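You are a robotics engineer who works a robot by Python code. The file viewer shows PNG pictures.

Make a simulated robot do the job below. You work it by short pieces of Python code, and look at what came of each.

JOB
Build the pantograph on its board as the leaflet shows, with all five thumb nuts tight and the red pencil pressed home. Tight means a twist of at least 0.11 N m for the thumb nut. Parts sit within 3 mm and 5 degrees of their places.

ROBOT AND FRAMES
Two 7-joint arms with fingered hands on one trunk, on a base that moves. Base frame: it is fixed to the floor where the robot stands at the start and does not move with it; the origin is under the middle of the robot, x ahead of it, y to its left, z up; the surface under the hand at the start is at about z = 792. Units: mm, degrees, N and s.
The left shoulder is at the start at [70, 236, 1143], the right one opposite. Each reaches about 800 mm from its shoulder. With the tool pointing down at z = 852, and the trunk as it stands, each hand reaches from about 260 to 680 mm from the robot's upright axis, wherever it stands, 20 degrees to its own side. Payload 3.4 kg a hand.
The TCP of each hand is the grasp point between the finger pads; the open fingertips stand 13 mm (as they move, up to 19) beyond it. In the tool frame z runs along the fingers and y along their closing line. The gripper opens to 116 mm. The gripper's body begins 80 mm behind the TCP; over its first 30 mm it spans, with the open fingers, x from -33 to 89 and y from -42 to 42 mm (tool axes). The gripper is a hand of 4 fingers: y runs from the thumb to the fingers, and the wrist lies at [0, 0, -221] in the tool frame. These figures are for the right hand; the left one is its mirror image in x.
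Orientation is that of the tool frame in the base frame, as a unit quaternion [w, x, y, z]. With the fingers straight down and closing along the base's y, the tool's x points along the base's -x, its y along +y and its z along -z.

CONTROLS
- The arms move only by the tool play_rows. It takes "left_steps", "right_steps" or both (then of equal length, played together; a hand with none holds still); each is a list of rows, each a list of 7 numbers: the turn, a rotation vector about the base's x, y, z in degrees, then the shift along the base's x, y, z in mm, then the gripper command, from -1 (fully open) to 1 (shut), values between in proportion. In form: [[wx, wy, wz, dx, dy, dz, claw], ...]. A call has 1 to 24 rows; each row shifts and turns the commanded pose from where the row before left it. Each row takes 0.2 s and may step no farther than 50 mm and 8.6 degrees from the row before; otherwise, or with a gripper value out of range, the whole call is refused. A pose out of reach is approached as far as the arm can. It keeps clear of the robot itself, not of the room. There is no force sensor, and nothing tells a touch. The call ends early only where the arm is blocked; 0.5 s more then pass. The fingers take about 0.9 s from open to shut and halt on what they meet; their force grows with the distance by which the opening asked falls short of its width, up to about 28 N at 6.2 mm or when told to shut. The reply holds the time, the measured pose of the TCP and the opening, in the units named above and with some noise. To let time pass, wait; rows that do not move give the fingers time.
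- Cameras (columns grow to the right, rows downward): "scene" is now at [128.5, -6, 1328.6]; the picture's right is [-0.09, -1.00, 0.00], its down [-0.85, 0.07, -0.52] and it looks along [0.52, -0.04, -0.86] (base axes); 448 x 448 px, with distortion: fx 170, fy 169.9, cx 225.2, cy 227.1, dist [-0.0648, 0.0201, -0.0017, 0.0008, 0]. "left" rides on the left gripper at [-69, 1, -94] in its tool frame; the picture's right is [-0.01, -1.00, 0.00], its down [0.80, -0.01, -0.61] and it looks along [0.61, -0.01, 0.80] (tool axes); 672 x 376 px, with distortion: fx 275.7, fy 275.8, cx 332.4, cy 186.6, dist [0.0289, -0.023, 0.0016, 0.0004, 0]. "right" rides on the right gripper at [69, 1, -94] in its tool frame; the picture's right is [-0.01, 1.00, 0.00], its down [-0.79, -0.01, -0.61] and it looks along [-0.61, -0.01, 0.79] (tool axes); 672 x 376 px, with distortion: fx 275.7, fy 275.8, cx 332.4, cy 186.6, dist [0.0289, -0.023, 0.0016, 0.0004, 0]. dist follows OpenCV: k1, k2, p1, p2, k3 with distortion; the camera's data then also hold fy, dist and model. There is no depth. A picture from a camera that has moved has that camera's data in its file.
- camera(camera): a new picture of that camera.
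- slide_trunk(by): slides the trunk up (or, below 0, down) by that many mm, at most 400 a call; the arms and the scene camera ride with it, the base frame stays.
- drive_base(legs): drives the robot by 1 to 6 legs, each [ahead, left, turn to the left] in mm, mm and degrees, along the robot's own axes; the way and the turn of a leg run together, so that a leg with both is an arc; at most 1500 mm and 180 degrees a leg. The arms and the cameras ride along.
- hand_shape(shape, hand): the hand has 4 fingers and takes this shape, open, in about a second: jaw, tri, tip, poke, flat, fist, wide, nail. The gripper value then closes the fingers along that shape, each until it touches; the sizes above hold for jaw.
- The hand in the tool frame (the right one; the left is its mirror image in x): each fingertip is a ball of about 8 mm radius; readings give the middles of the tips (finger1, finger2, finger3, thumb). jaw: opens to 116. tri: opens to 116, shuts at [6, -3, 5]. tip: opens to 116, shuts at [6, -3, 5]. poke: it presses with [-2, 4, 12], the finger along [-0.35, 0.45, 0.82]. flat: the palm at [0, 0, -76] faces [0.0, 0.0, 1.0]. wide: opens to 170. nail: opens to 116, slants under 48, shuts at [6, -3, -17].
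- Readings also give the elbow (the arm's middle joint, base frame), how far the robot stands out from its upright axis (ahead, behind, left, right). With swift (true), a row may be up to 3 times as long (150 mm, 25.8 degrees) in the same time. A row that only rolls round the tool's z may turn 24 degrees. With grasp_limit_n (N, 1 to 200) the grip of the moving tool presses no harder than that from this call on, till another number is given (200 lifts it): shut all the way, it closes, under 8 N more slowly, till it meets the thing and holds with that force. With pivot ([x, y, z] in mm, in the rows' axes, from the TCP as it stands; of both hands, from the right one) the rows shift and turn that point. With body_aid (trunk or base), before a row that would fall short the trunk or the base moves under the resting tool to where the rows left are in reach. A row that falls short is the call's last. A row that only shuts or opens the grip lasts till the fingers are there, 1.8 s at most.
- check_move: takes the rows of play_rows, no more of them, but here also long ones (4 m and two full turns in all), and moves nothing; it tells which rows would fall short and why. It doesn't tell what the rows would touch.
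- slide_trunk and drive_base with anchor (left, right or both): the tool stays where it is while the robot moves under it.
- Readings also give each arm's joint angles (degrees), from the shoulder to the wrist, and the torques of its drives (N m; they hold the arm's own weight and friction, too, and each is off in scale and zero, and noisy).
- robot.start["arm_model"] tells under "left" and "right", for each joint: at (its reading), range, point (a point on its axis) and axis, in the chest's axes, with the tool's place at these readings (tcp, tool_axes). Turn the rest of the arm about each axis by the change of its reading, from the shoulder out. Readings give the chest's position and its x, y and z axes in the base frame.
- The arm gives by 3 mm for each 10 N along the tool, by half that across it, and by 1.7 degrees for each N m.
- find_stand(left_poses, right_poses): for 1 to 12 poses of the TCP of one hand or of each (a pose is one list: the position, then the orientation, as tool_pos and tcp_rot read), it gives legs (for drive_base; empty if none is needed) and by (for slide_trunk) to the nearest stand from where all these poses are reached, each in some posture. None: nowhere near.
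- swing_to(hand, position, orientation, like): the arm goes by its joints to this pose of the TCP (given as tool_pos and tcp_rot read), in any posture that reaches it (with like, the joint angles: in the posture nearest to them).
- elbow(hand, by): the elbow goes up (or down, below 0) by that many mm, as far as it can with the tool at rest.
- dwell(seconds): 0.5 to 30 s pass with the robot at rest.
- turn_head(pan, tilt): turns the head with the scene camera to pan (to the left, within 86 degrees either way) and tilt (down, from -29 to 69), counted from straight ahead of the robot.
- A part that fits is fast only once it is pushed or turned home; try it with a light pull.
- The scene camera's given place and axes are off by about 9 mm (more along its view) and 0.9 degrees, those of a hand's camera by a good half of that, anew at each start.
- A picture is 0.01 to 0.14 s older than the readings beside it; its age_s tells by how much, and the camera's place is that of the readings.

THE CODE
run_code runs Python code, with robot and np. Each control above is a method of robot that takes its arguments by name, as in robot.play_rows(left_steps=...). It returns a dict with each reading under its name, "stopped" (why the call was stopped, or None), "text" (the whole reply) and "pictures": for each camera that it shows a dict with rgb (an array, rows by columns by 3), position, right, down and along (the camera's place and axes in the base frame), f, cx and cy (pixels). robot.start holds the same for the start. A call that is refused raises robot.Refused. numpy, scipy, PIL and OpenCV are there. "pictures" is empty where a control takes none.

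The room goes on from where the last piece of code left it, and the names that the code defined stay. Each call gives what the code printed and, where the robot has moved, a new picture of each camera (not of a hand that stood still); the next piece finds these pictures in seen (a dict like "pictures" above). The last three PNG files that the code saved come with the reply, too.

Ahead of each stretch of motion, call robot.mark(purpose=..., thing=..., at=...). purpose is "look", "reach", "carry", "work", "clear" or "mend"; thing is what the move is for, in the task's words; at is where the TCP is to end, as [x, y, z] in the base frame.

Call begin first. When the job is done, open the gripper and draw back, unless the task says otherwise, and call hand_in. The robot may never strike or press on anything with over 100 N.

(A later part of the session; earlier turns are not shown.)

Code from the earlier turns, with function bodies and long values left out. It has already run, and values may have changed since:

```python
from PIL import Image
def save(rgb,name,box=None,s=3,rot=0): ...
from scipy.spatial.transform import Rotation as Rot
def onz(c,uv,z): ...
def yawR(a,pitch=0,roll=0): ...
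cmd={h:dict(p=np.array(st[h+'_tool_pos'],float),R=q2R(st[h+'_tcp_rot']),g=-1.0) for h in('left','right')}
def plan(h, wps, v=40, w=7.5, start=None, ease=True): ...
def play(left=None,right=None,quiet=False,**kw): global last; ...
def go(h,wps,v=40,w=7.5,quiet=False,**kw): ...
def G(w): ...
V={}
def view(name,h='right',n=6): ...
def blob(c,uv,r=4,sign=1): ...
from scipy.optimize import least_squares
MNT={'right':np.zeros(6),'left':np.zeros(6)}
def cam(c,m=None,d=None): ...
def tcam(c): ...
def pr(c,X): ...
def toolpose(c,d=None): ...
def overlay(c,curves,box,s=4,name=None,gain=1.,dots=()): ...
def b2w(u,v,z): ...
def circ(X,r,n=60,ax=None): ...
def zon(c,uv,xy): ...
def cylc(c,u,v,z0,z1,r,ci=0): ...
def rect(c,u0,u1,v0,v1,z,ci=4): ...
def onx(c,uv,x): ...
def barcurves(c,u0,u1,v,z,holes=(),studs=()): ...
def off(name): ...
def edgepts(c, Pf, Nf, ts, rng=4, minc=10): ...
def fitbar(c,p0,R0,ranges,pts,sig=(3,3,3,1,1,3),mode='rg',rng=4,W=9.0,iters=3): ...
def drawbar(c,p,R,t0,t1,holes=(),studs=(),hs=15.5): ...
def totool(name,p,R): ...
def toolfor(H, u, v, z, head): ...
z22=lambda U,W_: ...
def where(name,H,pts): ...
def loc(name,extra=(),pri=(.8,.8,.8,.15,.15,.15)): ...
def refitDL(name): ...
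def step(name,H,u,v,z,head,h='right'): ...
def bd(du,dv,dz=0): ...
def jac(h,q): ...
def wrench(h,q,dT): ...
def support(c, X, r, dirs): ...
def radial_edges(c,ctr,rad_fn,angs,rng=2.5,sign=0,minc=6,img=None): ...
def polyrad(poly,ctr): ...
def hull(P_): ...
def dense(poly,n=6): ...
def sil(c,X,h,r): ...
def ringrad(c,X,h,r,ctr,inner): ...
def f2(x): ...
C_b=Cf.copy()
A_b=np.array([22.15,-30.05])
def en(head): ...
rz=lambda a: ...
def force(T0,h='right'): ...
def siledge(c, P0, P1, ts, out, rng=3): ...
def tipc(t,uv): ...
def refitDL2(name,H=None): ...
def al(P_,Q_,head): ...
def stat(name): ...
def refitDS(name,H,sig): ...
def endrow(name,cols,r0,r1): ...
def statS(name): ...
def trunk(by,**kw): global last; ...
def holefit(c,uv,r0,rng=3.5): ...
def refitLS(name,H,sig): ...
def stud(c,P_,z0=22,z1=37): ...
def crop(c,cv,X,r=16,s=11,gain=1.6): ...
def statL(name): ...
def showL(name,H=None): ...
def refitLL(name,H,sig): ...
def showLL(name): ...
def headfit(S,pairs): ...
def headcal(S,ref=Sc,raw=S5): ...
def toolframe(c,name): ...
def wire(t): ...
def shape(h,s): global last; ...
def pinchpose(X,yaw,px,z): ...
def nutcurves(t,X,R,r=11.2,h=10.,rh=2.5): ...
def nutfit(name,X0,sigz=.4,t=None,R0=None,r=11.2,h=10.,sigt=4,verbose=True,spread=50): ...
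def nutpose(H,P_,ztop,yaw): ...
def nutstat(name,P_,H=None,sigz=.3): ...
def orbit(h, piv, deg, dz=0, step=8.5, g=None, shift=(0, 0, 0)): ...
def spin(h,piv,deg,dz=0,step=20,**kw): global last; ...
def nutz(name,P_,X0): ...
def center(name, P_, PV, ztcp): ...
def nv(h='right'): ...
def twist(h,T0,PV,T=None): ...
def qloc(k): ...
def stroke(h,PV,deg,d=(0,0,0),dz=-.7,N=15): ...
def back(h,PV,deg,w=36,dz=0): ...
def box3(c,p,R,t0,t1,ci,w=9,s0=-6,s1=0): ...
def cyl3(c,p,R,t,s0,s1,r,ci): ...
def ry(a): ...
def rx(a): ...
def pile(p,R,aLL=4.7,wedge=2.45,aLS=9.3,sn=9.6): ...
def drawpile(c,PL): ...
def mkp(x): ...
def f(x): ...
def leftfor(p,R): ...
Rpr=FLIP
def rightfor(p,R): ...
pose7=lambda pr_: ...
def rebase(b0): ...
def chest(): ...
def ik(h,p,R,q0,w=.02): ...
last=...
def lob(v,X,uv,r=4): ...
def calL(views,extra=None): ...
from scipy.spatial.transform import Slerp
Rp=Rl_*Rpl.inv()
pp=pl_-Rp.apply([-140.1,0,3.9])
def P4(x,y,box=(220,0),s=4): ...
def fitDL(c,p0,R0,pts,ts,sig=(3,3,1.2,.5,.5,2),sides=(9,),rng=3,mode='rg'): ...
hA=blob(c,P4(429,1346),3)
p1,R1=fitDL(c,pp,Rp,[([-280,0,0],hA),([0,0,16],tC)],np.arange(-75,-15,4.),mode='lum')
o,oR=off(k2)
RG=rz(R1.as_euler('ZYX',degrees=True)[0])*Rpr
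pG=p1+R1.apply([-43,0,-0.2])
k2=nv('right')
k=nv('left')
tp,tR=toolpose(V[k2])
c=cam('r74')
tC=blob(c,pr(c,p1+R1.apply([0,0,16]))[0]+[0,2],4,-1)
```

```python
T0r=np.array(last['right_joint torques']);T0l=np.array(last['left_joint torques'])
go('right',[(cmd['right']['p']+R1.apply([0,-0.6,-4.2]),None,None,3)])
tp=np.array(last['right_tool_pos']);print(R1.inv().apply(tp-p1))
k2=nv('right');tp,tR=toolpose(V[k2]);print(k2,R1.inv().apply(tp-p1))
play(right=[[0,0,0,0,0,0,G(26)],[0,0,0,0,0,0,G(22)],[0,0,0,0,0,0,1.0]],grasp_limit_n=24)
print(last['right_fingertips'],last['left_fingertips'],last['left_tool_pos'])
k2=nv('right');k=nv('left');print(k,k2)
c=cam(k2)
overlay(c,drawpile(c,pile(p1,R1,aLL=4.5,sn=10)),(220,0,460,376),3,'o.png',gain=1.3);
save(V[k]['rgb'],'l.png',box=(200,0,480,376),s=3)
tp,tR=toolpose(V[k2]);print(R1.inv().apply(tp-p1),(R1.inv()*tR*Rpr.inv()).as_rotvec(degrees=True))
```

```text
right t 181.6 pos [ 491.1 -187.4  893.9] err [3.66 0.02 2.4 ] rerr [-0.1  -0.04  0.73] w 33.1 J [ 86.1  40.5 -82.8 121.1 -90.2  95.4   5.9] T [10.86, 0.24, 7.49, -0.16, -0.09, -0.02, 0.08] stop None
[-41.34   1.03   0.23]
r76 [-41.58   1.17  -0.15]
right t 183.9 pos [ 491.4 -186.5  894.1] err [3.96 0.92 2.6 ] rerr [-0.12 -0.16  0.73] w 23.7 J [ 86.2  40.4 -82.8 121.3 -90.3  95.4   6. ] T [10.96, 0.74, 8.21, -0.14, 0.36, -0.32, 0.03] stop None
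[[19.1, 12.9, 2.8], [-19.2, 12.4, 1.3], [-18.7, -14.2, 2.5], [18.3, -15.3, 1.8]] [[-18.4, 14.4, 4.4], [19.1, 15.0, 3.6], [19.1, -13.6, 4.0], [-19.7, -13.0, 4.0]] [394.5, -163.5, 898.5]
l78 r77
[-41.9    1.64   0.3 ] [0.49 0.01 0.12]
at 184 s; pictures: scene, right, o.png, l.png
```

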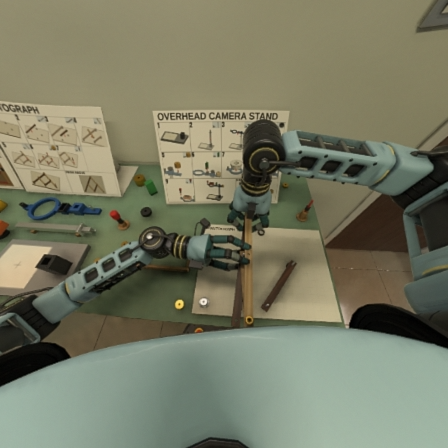

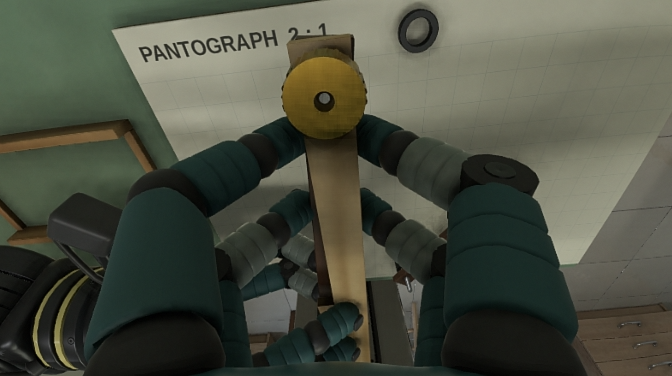

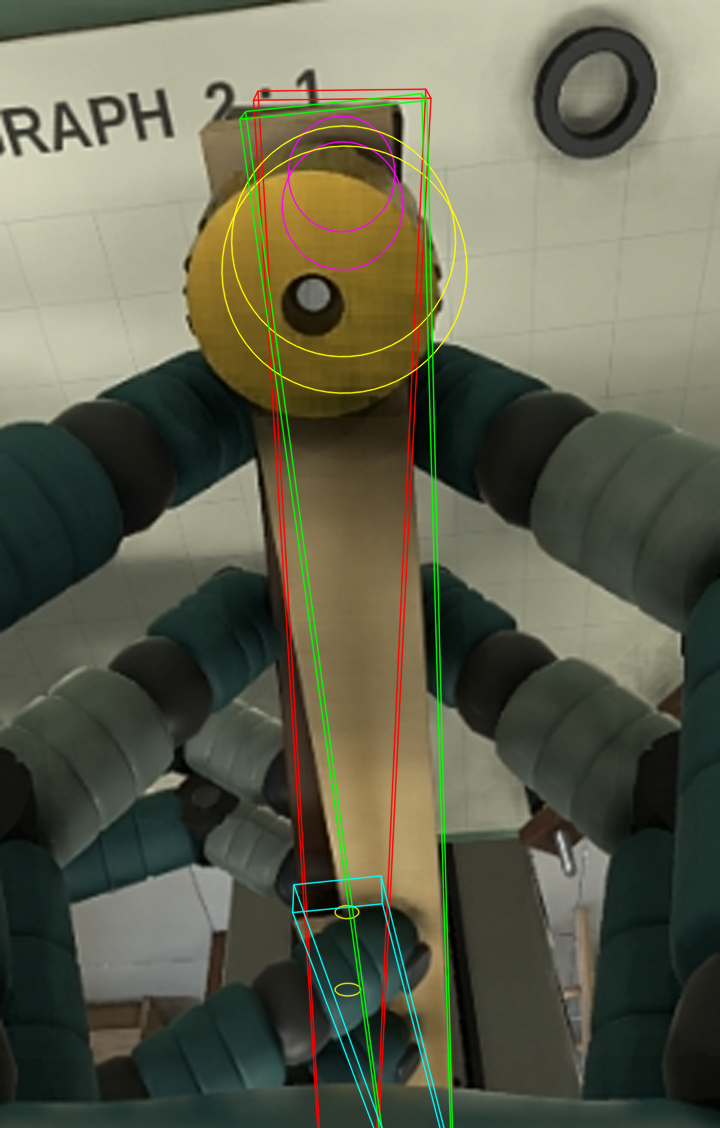

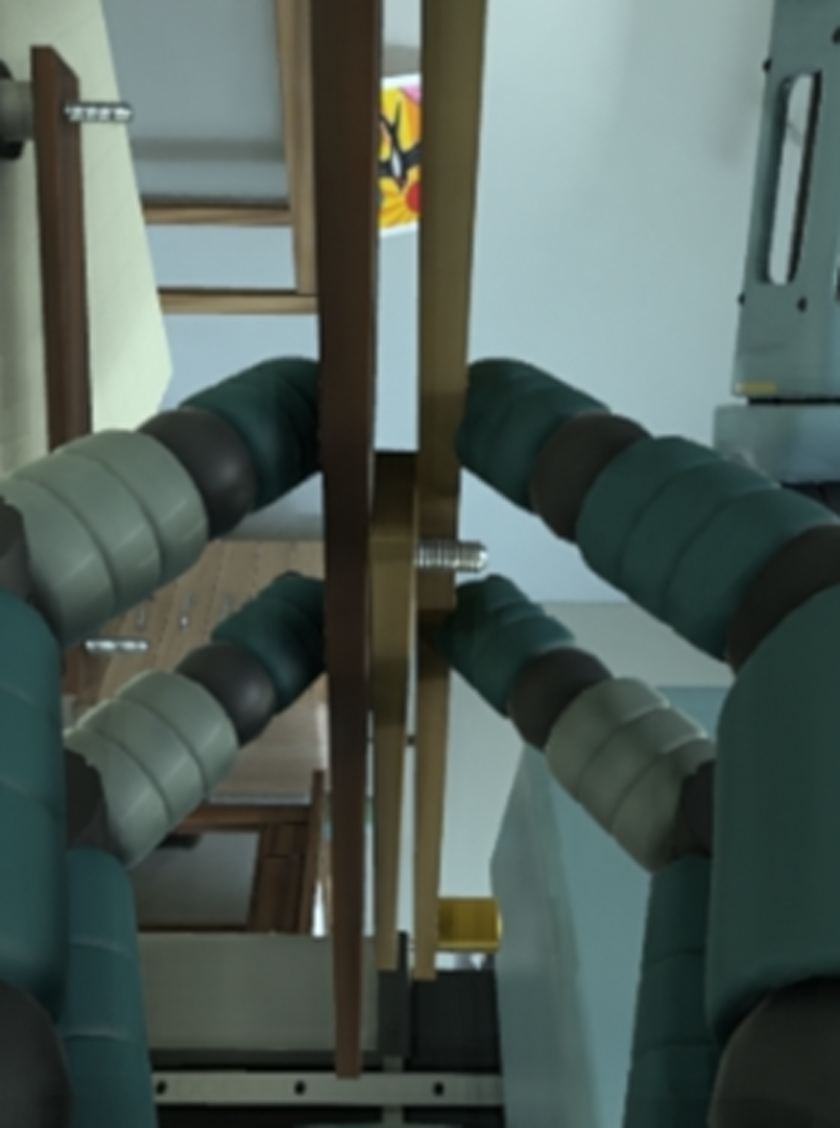

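```python
for kk,v in V.items():
    if v['hand']=='right' and 'tips' in v and abs(v['tips'][0][1])<21: print(kk,v['tips'].tolist())
c=tcam('r77');tips=V['r77']['tips']
cv=[]
for t in tips:
    d=t-c['position'];d/=np.linalg.norm(d);a=np.cross(d,[1,0,0]);a/=np.linalg.norm(a);b=np.cross(d,a)
    cv.append((pr(c,[t+8*(a*np.cos(x)+b*np.sin(x)) for x in np.linspace(0,6.3,30)]),2))
overlay(c,cv,(240,20,430,260),5,'o.png',gain=2.0);
overlay(c,[],(240,20,430,260),5,'o2.png',gain=2.2);
```

```text
r5 [[19.1, 16.9, 3.1], [-18.6, 19.0, 5.3], [-18.7, -18.8, 5.0], [19.8, -17.3, 5.1]]
r6 [[18.4, 15.6, 5.4], [-18.9, 14.1, 4.4], [-19.1, -13.6, 3.3], [18.6, -13.4, 4.1]]
r7 [[18.4, 15.6, 5.4], [-18.9, 14.1, 4.4], [-19.1, -13.6, 3.3], [18.6, -13.4, 4.1]]
r8 [[18.4, 15.6, 5.4], [-18.9, 14.1, 4.4], [-19.1, -13.6, 3.3], [18.6, -13.4, 4.1]]
r9 [[18.4, 15.6, 5.4], [-18.9, 14.1, 4.4], [-19.1, -13.6, 3.3], [18.6, -13.4, 4.1]]
r10 [[18.4, 15.6, 5.4], [-18.9, 14.1, 4.4], [-19.1, -13.6, 3.3], [18.6, -13.4, 4.1]]
r11 [[18.4, 15.6, 5.4], [-18.9, 14.1, 4.4], [-19.1, -13.6, 3.3], [18.6, -13.4, 4.1]]
r12 [[18.4, 15.6, 5.4], [-18.9, 14.1, 4.4], [-19.1, -13.6, 3.3], [18.3, -12.9, 3.8]]
r13 [[18.4, 15.6, 5.4], [-18.9, 14.1, 4.4], [-18.3, -13.5, 4.7], [18.6, -13.3, 4.2]]
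r14 [[19.4, 14.5, 4.1], [-18.9, 14.1, 4.4], [-18.3, -13.5, 4.7], [18.6, -13.3, 4.2]]
r15 [[19.4, 14.5, 4.1], [-18.9, 14.1, 4.4], [-18.3, -13.5, 4.7], [18.6, -13.3, 4.2]]
r16 [[19.4, 14.5, 4.1], [-18.9, 14.1, 4.4], [-18.3, -13.5, 4.7], [18.6, -13.3, 4.2]]
r17 [[19.3, 13.2, 3.9], [-18.9, 14.1, 4.4], [-18.3, -13.5, 4.7], [18.6, -13.3, 4.2]]
r20 [[19.1, 14.0, 4.0], [-18.9, 14.1, 4.1], [-18.8, -13.4, 3.8], [17.9, -14.1, 3.1]]
r21 [[19.1, 14.0, 4.0], [-18.9, 14.1, 4.1], [-18.8, -13.4, 3.8], [17.9, -14.1, 3.1]]
r22 [[19.1, 14.0, 4.0], [-18.9, 14.1, 4.1], [-18.8, -13.4, 3.8], [17.9, -14.1, 3.1]]
r23 [[19.1, 14.0, 4.0], [-18.9, 14.1, 4.1], [-18.8, -13.4, 3.8], [17.9, -14.1, 3.1]]
r24 [[19.1, 14.0, 4.0], [-18.9, 14.1, 4.1], [-18.8, -13.4, 3.8], [17.9, -14.1, 3.1]]
r25 [[19.1, 14.0, 4.0], [-18.9, 14.1, 4.1], [-18.8, -13.4, 3.8], [17.9, -14.1, 3.1]]
r26 [[19.1, 14.0, 4.0], [-18.9, 14.1, 4.1], [-18.8, -13.4, 3.8], [19.3, -14.9, 4.3]]
r30 [[19.5, 12.8, 3.8], [-19.1, 13.8, 3.8], [-18.8, -14.3, 3.1], [19.4, -15.5, 3.9]]
r31 [[19.5, 12.8, 3.8], [-19.1, 13.8, 3.8], [-18.8, -14.3, 3.1], [19.4, -15.5, 3.9]]
r32 [[19.5, 12.8, 3.8], [-19.1, 13.8, 3.8], [-18.8, -14.3, 3.1], [19.4, -15.5, 3.9]]
r33 [[19.5, 12.8, 3.8], [-19.1, 13.8, 3.8], [-18.8, -14.3, 3.1], [19.4, -15.5, 3.9]]
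r34 [[19.5, 12.8, 3.8], [-19.1, 13.8, 3.8], [-18.8, -14.3, 3.1], [19.4, -15.5, 3.9]]
r35 [[19.5, 12.8, 3.8], [-19.1, 13.8, 3.8], [-18.8, -14.3, 3.1], [19.4, -15.5, 3.9]]
r36 [[19.5, 12.8, 3.8], [-19.1, 13.8, 3.8], [-18.8, -14.3, 3.1], [19.4, -15.5, 3.9]]
r39 [[19.2, 14.9, 3.7], [-19.0, 13.8, 3.6], [-19.2, -13.1, 3.9], [18.8, -13.3, 4.4]]
r40 [[19.2, 14.9, 3.7], [-19.0, 13.8, 3.6], [-19.2, -13.1, 3.9], [19.0, -11.9, 2.8]]
r41 [[19.2, 14.9, 3.7], [-19.0, 13.8, 3.6], [-19.2, -13.1, 3.9], [19.0, -11.9, 2.8]]
r42 [[19.2, 14.9, 3.7], [-19.0, 13.8, 3.6], [-19.2, -13.1, 3.9], [18.9, -12.9, 3.5]]
r43 [[19.2, 14.9, 3.7], [-19.0, 13.8, 3.6], [-19.2, -13.1, 3.9], [18.9, -12.9, 3.5]]
r44 [[19.2, 14.9, 3.7], [-19.0, 13.8, 3.6], [-19.0, -14.7, 3.6], [18.9, -12.9, 3.5]]
r50 [[18.7, 10.1, 4.6], [-19.3, 17.6, 4.6], [-19.1, -18.6, 5.0], [18.9, -6.5, 5.0]]
r51 [[18.6, 7.1, 3.9], [-18.8, 15.7, 4.2], [-19.4, -17.2, 4.5], [19.3, -3.9, 3.7]]
r52 [[18.6, 7.1, 3.9], [-18.8, 15.7, 4.2], [-19.4, -17.2, 4.5], [19.3, -3.9, 3.7]]
r53 [[18.6, 7.1, 3.9], [-18.8, 15.7, 4.2], [-19.4, -17.2, 4.5], [19.3, -3.9, 3.7]]
r54 [[18.6, 7.1, 3.9], [-18.8, 15.7, 4.2], [-19.4, -17.2, 4.5], [19.3, -3.9, 3.7]]
r55 [[18.6, 7.1, 3.9], [-18.8, 15.7, 4.2], [-19.4, -17.2, 4.5], [19.3, -3.9, 3.7]]
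r56 [[18.6, 7.1, 3.9], [-18.8, 15.7, 4.2], [-19.4, -17.2, 4.5], [19.3, -3.9, 3.7]]
r57 [[18.6, 7.1, 3.9], [-18.8, 15.7, 4.2], [-19.4, -17.2, 4.5], [19.3, -3.9, 3.7]]
r59 [[19.1, 5.6, 4.4], [-18.8, 16.0, 4.3], [-18.8, -16.2, 4.3], [18.7, -4.2, 4.1]]
r61 [[18.2, 1.6, 3.8], [-18.6, -4.7, -1.3], [-19.6, -10.7, 5.3], [18.6, -7.6, 6.2]]
r63 [[19.4, 2.9, 4.5], [-18.9, -1.6, 0.2], [-18.4, -9.6, 7.6], [18.0, -6.6, 4.6]]
r77 [[19.1, 12.9, 2.8], [-19.2, 12.4, 1.3], [-18.7, -14.2, 2.5], [18.3, -15.3, 1.8]]
at 184 s; pictures: o.png, o2.png
```

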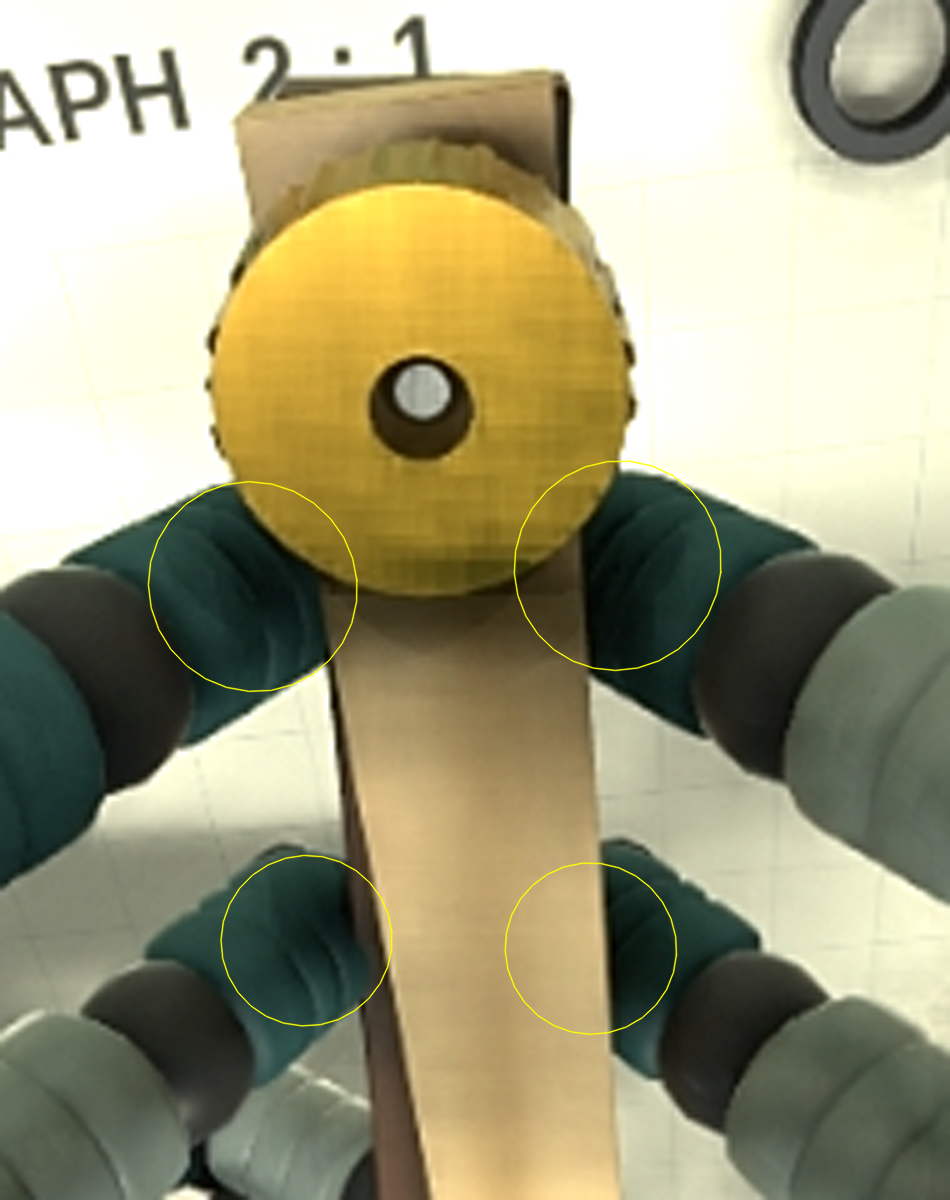

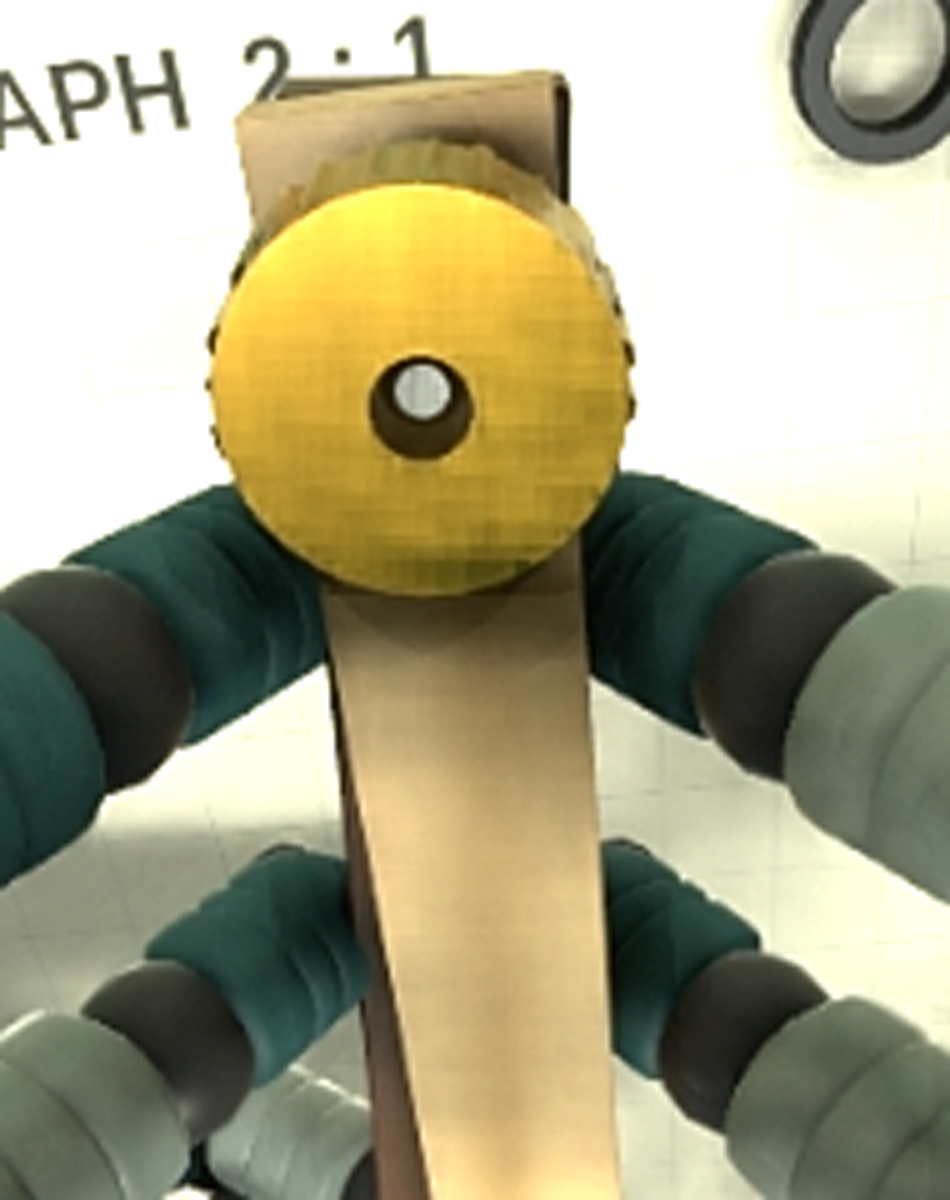

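```python
play(left=[[0,0,0,0,0,0,G(10)],[0,0,0,0,0,0,G(16)],[0,0,0,0,0,0,G(21)],[0,0,0,0,0,0,G(26)]])
print(last['right_fingertips'],last['left_fingertips'],last['left_tool_pos'],last['right_tool_pos'],last['right_gripper_width'])
k2=nv('right');k=nv('left');print(k,k2)
save(V[k]['rgb'],'l.png',box=(200,0,480,376),s=3)
save(V[k2]['rgb'],'r.png',box=(220,0,460,376),s=3)
```

```text
left t 185.7 pos [ 394.8 -163.9  898.1] err [0.31 0.93 0.1 ] rerr [-0.32  0.04  0.05] w 25.2 J [ 23.   40.6 -57.4 118.1 -52.9  44.4 -84.7] T [5.63, 1.07, 4.16, 3.47, 0.73, -0.19, -0.09] stop None
[[19.1, 12.9, 2.8], [-19.2, 12.4, 1.3], [-18.7, -14.2, 2.5], [18.3, -15.3, 1.8]] [[-18.9, 20.9, 4.8], [18.9, 21.2, 4.5], [19.5, -20.9, 4.9], [-18.7, -21.1, 5.6]] [394.8, -163.9, 898.1] [491.4, -186.5, 894.2] 23.7
l80 r79
at 186 s; pictures: scene, left, l.png, r.png
```

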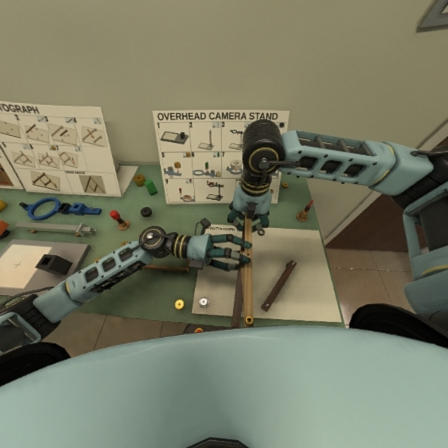

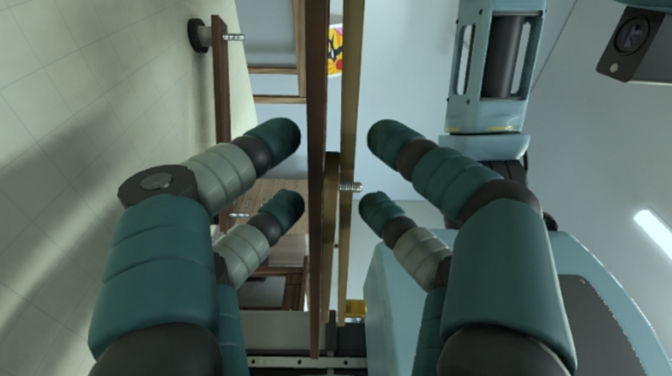

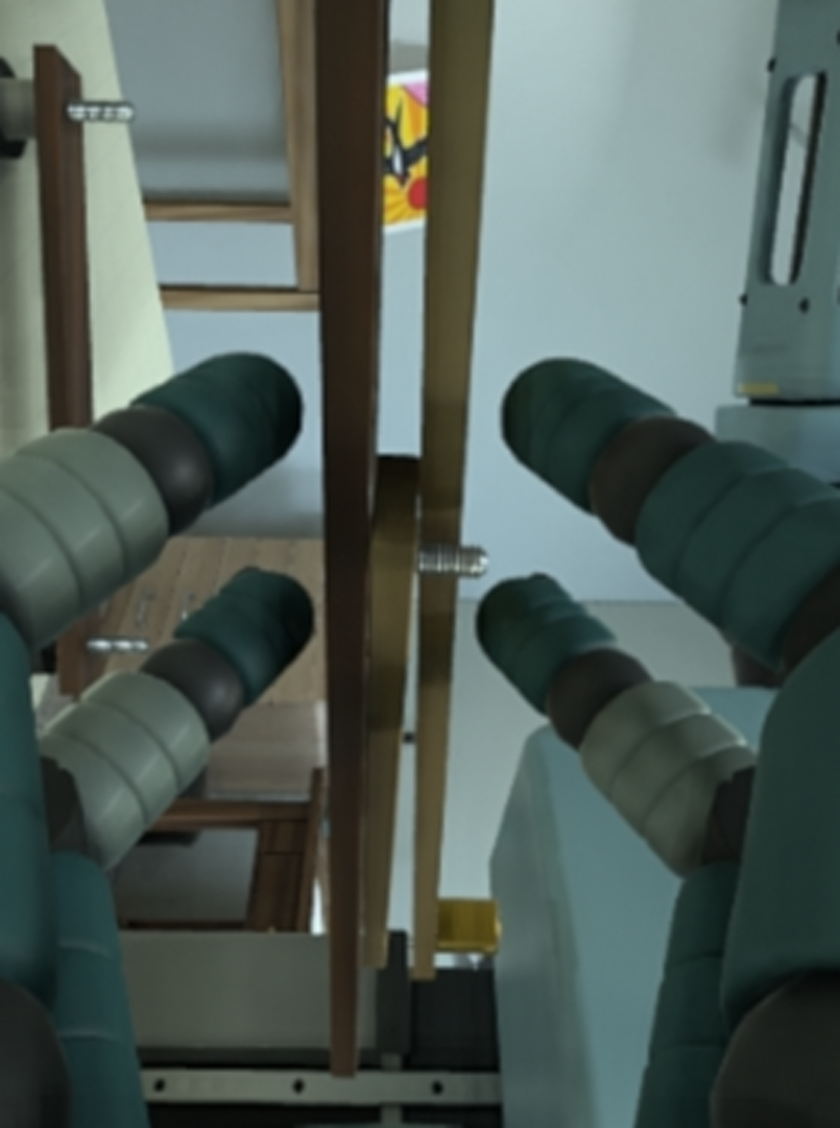

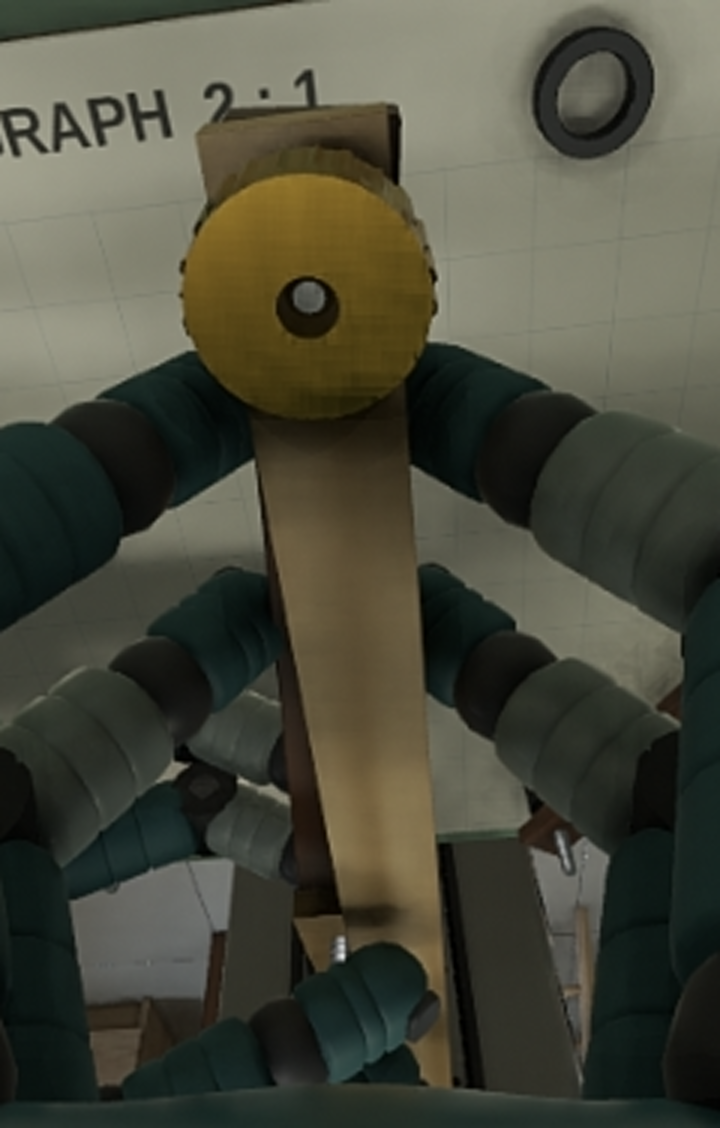

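```python
view('r81','right',10);c=tcam('r81')
a=overlay(c,[],(275,22,375,142),8,gain=2.2)
b=overlay(c,[],(295,240,395,360),8,gain=2.2)
Image.fromarray(np.hstack([a,b])).save('o.png')
print(MNT)
```

```text
{'right': array([-2.38,  0.19, -0.31, -0.63,  0.19,  0.14]), 'left': array([-1.28, -0.01, -0.29, -0.48, -0.03, -0.39])}
at 186 s; pictures: o.png
```

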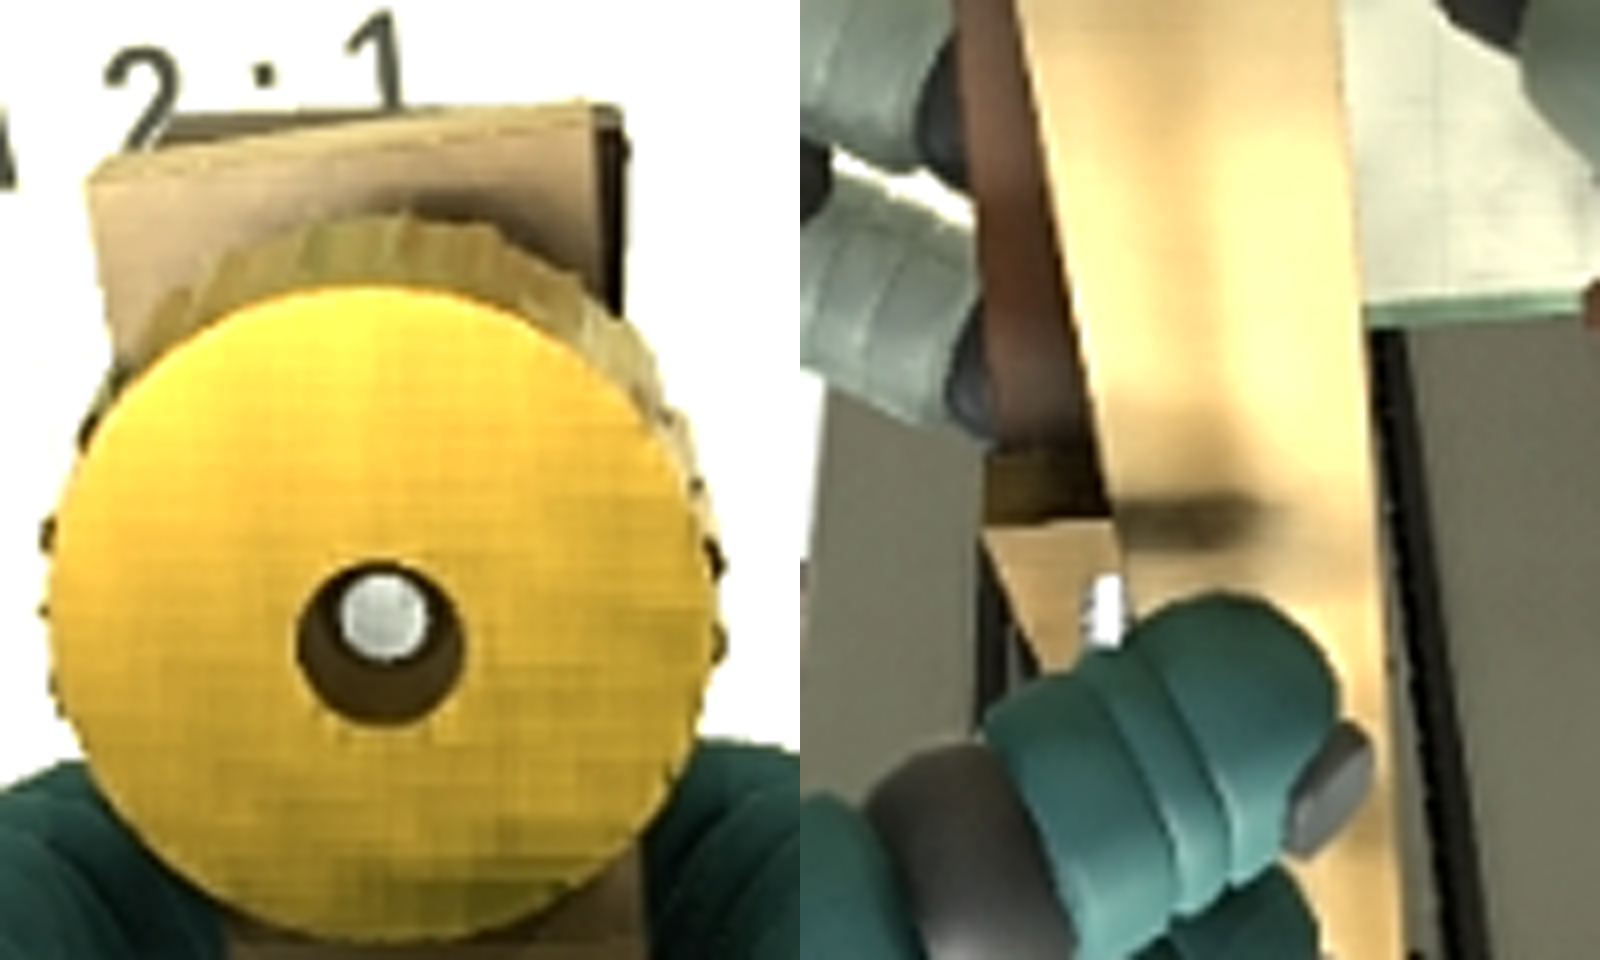

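```python
Aw=b2w(*A_b,0)
print(Aw,A_b,C_b)
p0=cmd['left']['p'].copy();R0=cmd['left']['R']
zt=R0.apply([0,0,1])
# target: tool down, leaning 20 deg, camera aimed at A
pT=np.array([400.,22,885]);hd=np.degrees(np.arctan2(Aw[1]-pT[1],Aw[0]-pT[0]));print(hd)
RT=yawR(hd+180)
print(RT.apply([1,0,0]),RT.apply([0,0,1]))
sl=Slerp([0,1],Rot.concatenate([R0,RT]))
wps=[(p0-zt*30,None,G(32),15),(p0-zt*70+[0,0,5],sl(.12),G(40),22),(pT,RT,G(60),22)]
rows=plan('left',wps,20,8)
print(len(rows));print(robot.check_move(left_steps=rows)['text'])
q=np.array(last['left_joint angles']);p=p0.copy();R=R0
for r in rows:
    R=Rot.from_rotvec(r[:3],degrees=True)*R;p=p+r[3:6];q,e=ik('left',p,R,q)
    print(p.round(0),(p+R.apply([0,0,-221])).round(0),(p+R.apply([-85,0,-100])).round(0),(p+R.apply([60,0,-110])).round(0),q.round(0),round(e,1))
```

```text
[315.96 -53.54   0.  ] [ 22.15 -30.05] [ 251.47 -190.53]
-138.04808111118288
[-0.74 -0.67  0.  ] [ 0.  0. -1.]
16
left hand would fall short: row 9, 10, 11, 12, 13, 14, 15, 16 (row 9: joint 4 at its end (1 is at the shoulder); short by 7.0 mm and 5.0 degrees; another posture of the arm reaches the last pose; with body_aid the robot looks for a place from which the rows are in reach)
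left fingertips at the last pose, as now bent (base frame): [[400.0, 49.0, 880.0], [372.0, 24.0, 880.0], [400.0, -7.0, 881.0], [428.0, 18.0, 881.0]]
[ 398. -150.  898.] [456.  63. 898.] [506. -76. 898.] [369. -29. 898.] [ 22.  43. -56. 118. -51.  46. -86.] 0.0
[ 402. -136.  898.] [459.  78. 898.] [510. -61. 898.] [373. -14. 898.] [ 21.  45. -54. 118. -49.  48. -87.] 0.0
[ 407. -117.  901.] [455.  98. 920.] [512. -37. 905.] [372.   3. 913.] [ 23.  51. -53. 123. -50.  45. -81.] 0.0
[413. -97. 903.] [451. 117. 942.] [513. -14. 913.] [373.  19. 927.] [ 25.  57. -53. 127. -52.  43. -73.] 0.0
[412. -87. 902.] [439. 123. 964.] [508.   0. 919.] [366.  23. 940.] [ 29.  62. -55. 132. -59.  40. -61.] 0.0
[411. -77. 900.] [428. 126. 986.] [502.  13. 925.] [360.  25. 952.] [ 33.  66. -57. 136. -68.  39. -47.] 0.0
[409. -67. 899.] [ 419.  125. 1007.] [497.  25. 932.] [355.  25. 963.] [ 37.  69. -58. 140. -77.  40. -33.] 0.0
[408. -57. 897.] [ 410.  122. 1027.] [492.  35. 939.] [351.  24. 974.] [ 41.  70. -58. 143. -85.  44. -19.] 0.0
[407. -48. 896.] [ 403.  115. 1045.] [487.  44. 945.] [348.  21. 982.] [ 46.  69. -60. 144. -89.  51.  -8.] 2.3
[406. -38. 894.] [ 398.  106. 1061.] [482.  52. 952.] [346.  17. 990.] [ 54.  67. -63. 144. -91.  58.   1.] 5.0
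[405. -28. 893.] [ 394.   95. 1076.] [478.  59. 959.] [345.  12. 995.] [ 62.  64. -68. 144. -92.  65.  10.] 6.7
[404. -18. 891.] [ 392.   83. 1087.] [474.  65. 965.] [345.   6. 999.] [ 70.  61. -73. 144. -92.  71.  19.] 6.9
[403.  -8. 890.] [ 392.   69. 1097.] [470.  70. 971.] [ 346.   -0. 1001.] [ 76.  58. -77. 144. -93.  77.  27.] 5.4
[402.   2. 888.] [ 393.   53. 1103.] [467.  74. 977.] [ 348.   -6. 1001.] [ 80.  55. -80. 144. -93.  83.  34.] 2.5
[401.  12. 887.] [ 396.   38. 1106.] [465.  77. 981.] [351. -12. 999.] [ 83.  51. -82. 143. -92.  89.  40.] 0.0
[400.  22. 885.] [ 400.   22. 1106.] [463.  79. 985.] [355. -18. 995.] [ 84.  47. -83. 141. -90.  94.  45.] 0.0
at 186 s; pictures: scene
```

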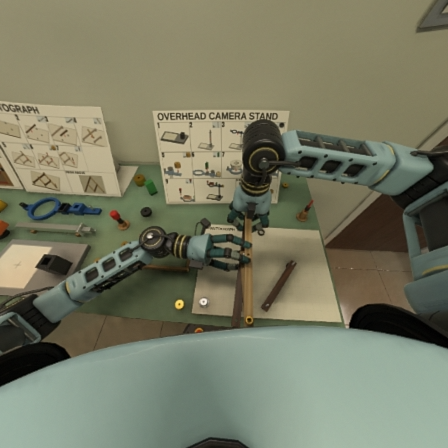

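```python
pT=np.array([398.,-2,868]);hd=np.degrees(np.arctan2(Aw[1]-pT[1],Aw[0]-pT[0]));print(hd)
RT=yawR(hd+180,pitch=22)
print(RT.apply([1,0,0]),RT.apply([0,0,1]))
sl=Slerp([0,1],Rot.concatenate([R0,RT]))
wps=[(p0-zt*30,None,G(32),15),(p0-zt*70+[6,0,2],sl(.15),G(40),22),(pT,RT,G(60),22)]
rows=plan('left',wps,20,8)
print(len(rows));print(robot.check_move(left_steps=rows)['text'])
q=np.array(last['left_joint angles']);p=p0.copy();R=R0
for r in rows:
    R=Rot.from_rotvec(r[:3],degrees=True)*R;p=p+r[3:6];q,e=ik('left',p,R,q)
    print(p.round(0),(p+R.apply([0,0,-221])).round(0),(p+R.apply([-85,0,-100])).round(0),(p+R.apply([60,0,-110])).round(0),q.round(0),round(e,1))
```

```text
-147.8604847338517
[-0.79 -0.49  0.37] [-0.32 -0.2  -0.93]
14
every row is in reach
left fingertips at the last pose, as now bent (base frame): [[400.0, 23.0, 857.0], [370.0, 5.0, 871.0], [393.0, -31.0, 871.0], [423.0, -12.0, 857.0]]
[ 398. -150.  898.] [456.  63. 898.] [506. -76. 898.] [369. -29. 898.] [ 22.  43. -56. 118. -51.  46. -86.] 0.0
[ 402. -136.  898.] [459.  78. 898.] [510. -61. 898.] [373. -14. 898.] [ 21.  45. -54. 118. -49.  48. -87.] 0.0
[ 410. -117.  899.] [463.  97. 921.] [517. -39. 903.] [378.   4. 914.] [ 25.  50. -54. 121. -50.  47. -79.] 0.0
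[419. -97. 900.] [467. 114. 944.] [523. -18. 909.] [384.  20. 929.] [ 29.  55. -54. 124. -53.  47. -70.] 0.0
[417. -88. 897.] [461. 118. 965.] [519.  -7. 911.] [380.  23. 942.] [ 33.  59. -56. 127. -58.  46. -58.] 0.0
[414. -78. 894.] [457. 119. 985.] [515.   3. 914.] [378.  25. 954.] [ 38.  61. -58. 130. -64.  48. -46.] 0.0
[412. -69. 890.] [ 453.  116. 1004.] [512.  13. 916.] [376.  25. 965.] [ 42.  62. -60. 132. -70.  51. -34.] 0.0
[410. -59. 887.] [ 452.  111. 1022.] [509.  22. 919.] [375.  23. 975.] [ 46.  62. -61. 134. -74.  55. -23.] 0.0
[408. -50. 884.] [ 451.  104. 1037.] [506.  30. 921.] [375.  20. 983.] [ 50.  61. -62. 134. -78.  61. -13.] 0.0
[406. -40. 881.] [ 452.   94. 1050.] [503.  37. 924.] [375.  15. 989.] [ 54.  59. -64. 134. -80.  67.  -5.] 0.0
[404. -31. 878.] [ 455.   83. 1060.] [501.  44. 926.] [377.  10. 993.] [ 58.  57. -65. 134. -81.  74.   3.] 0.0
[402. -21. 874.] [ 458.   70. 1068.] [499.  50. 927.] [379.   4. 995.] [ 61.  54. -67. 132. -82.  80.  10.] 0.0
[400. -12. 871.] [ 463.   56. 1072.] [498.  55. 928.] [382.  -3. 995.] [ 64.  51. -69. 131. -82.  86.  16.] 0.0
[398.  -2. 868.] [ 468.   42. 1073.] [496.  60. 929.] [386. -10. 992.] [ 66.  47. -72. 128. -81.  92.  22.] 0.0
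at 186 s; pictures: scene
```

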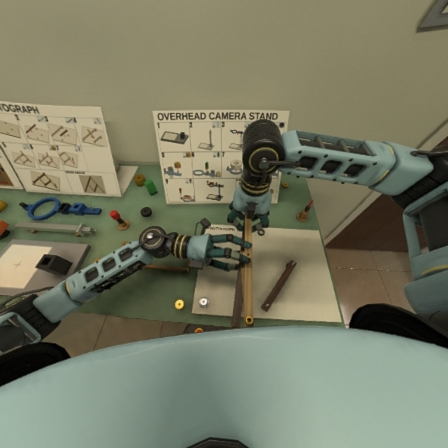

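```python
robot.mark(purpose="clear",thing="tipped bars",at=[float(x) for x in pT])
play(left=rows[:4]);rest=rows[4:]
view('r82','right',10);view('l82','left',8)
c=tcam('r82')
a=overlay(c,[],(275,22,375,142),8,gain=2.0)
b=overlay(c,[],(295,250,395,370),8,gain=2.0)
Image.fromarray(np.hstack([a,b])).save('o.png')
save(V['l82']['rgb'],'l.png',box=(220,0,460,376),s=4)
print(last['right_fingertips'],last['left_elbow'])
```

```text
left t 187.8 pos [419.8 -98.4 901.1] err [ 1.2  -1.19  1.1 ] rerr [-0.16 -0.01  0.1 ] w 39.4 J [ 28.8  55.3 -54.3 124.2 -52.9  46.7 -69.5] T [6.2, 2.29, 4.75, 2.59, 0.64, -0.38, -0.05] stop None
[[19.1, 12.9, 2.8], [-19.2, 12.4, 1.3], [-18.7, -14.2, 2.5], [18.3, -15.3, 1.8]] [280.4, 358.6, 952.2]
at 188 s; pictures: scene, left, o.png, l.png
```

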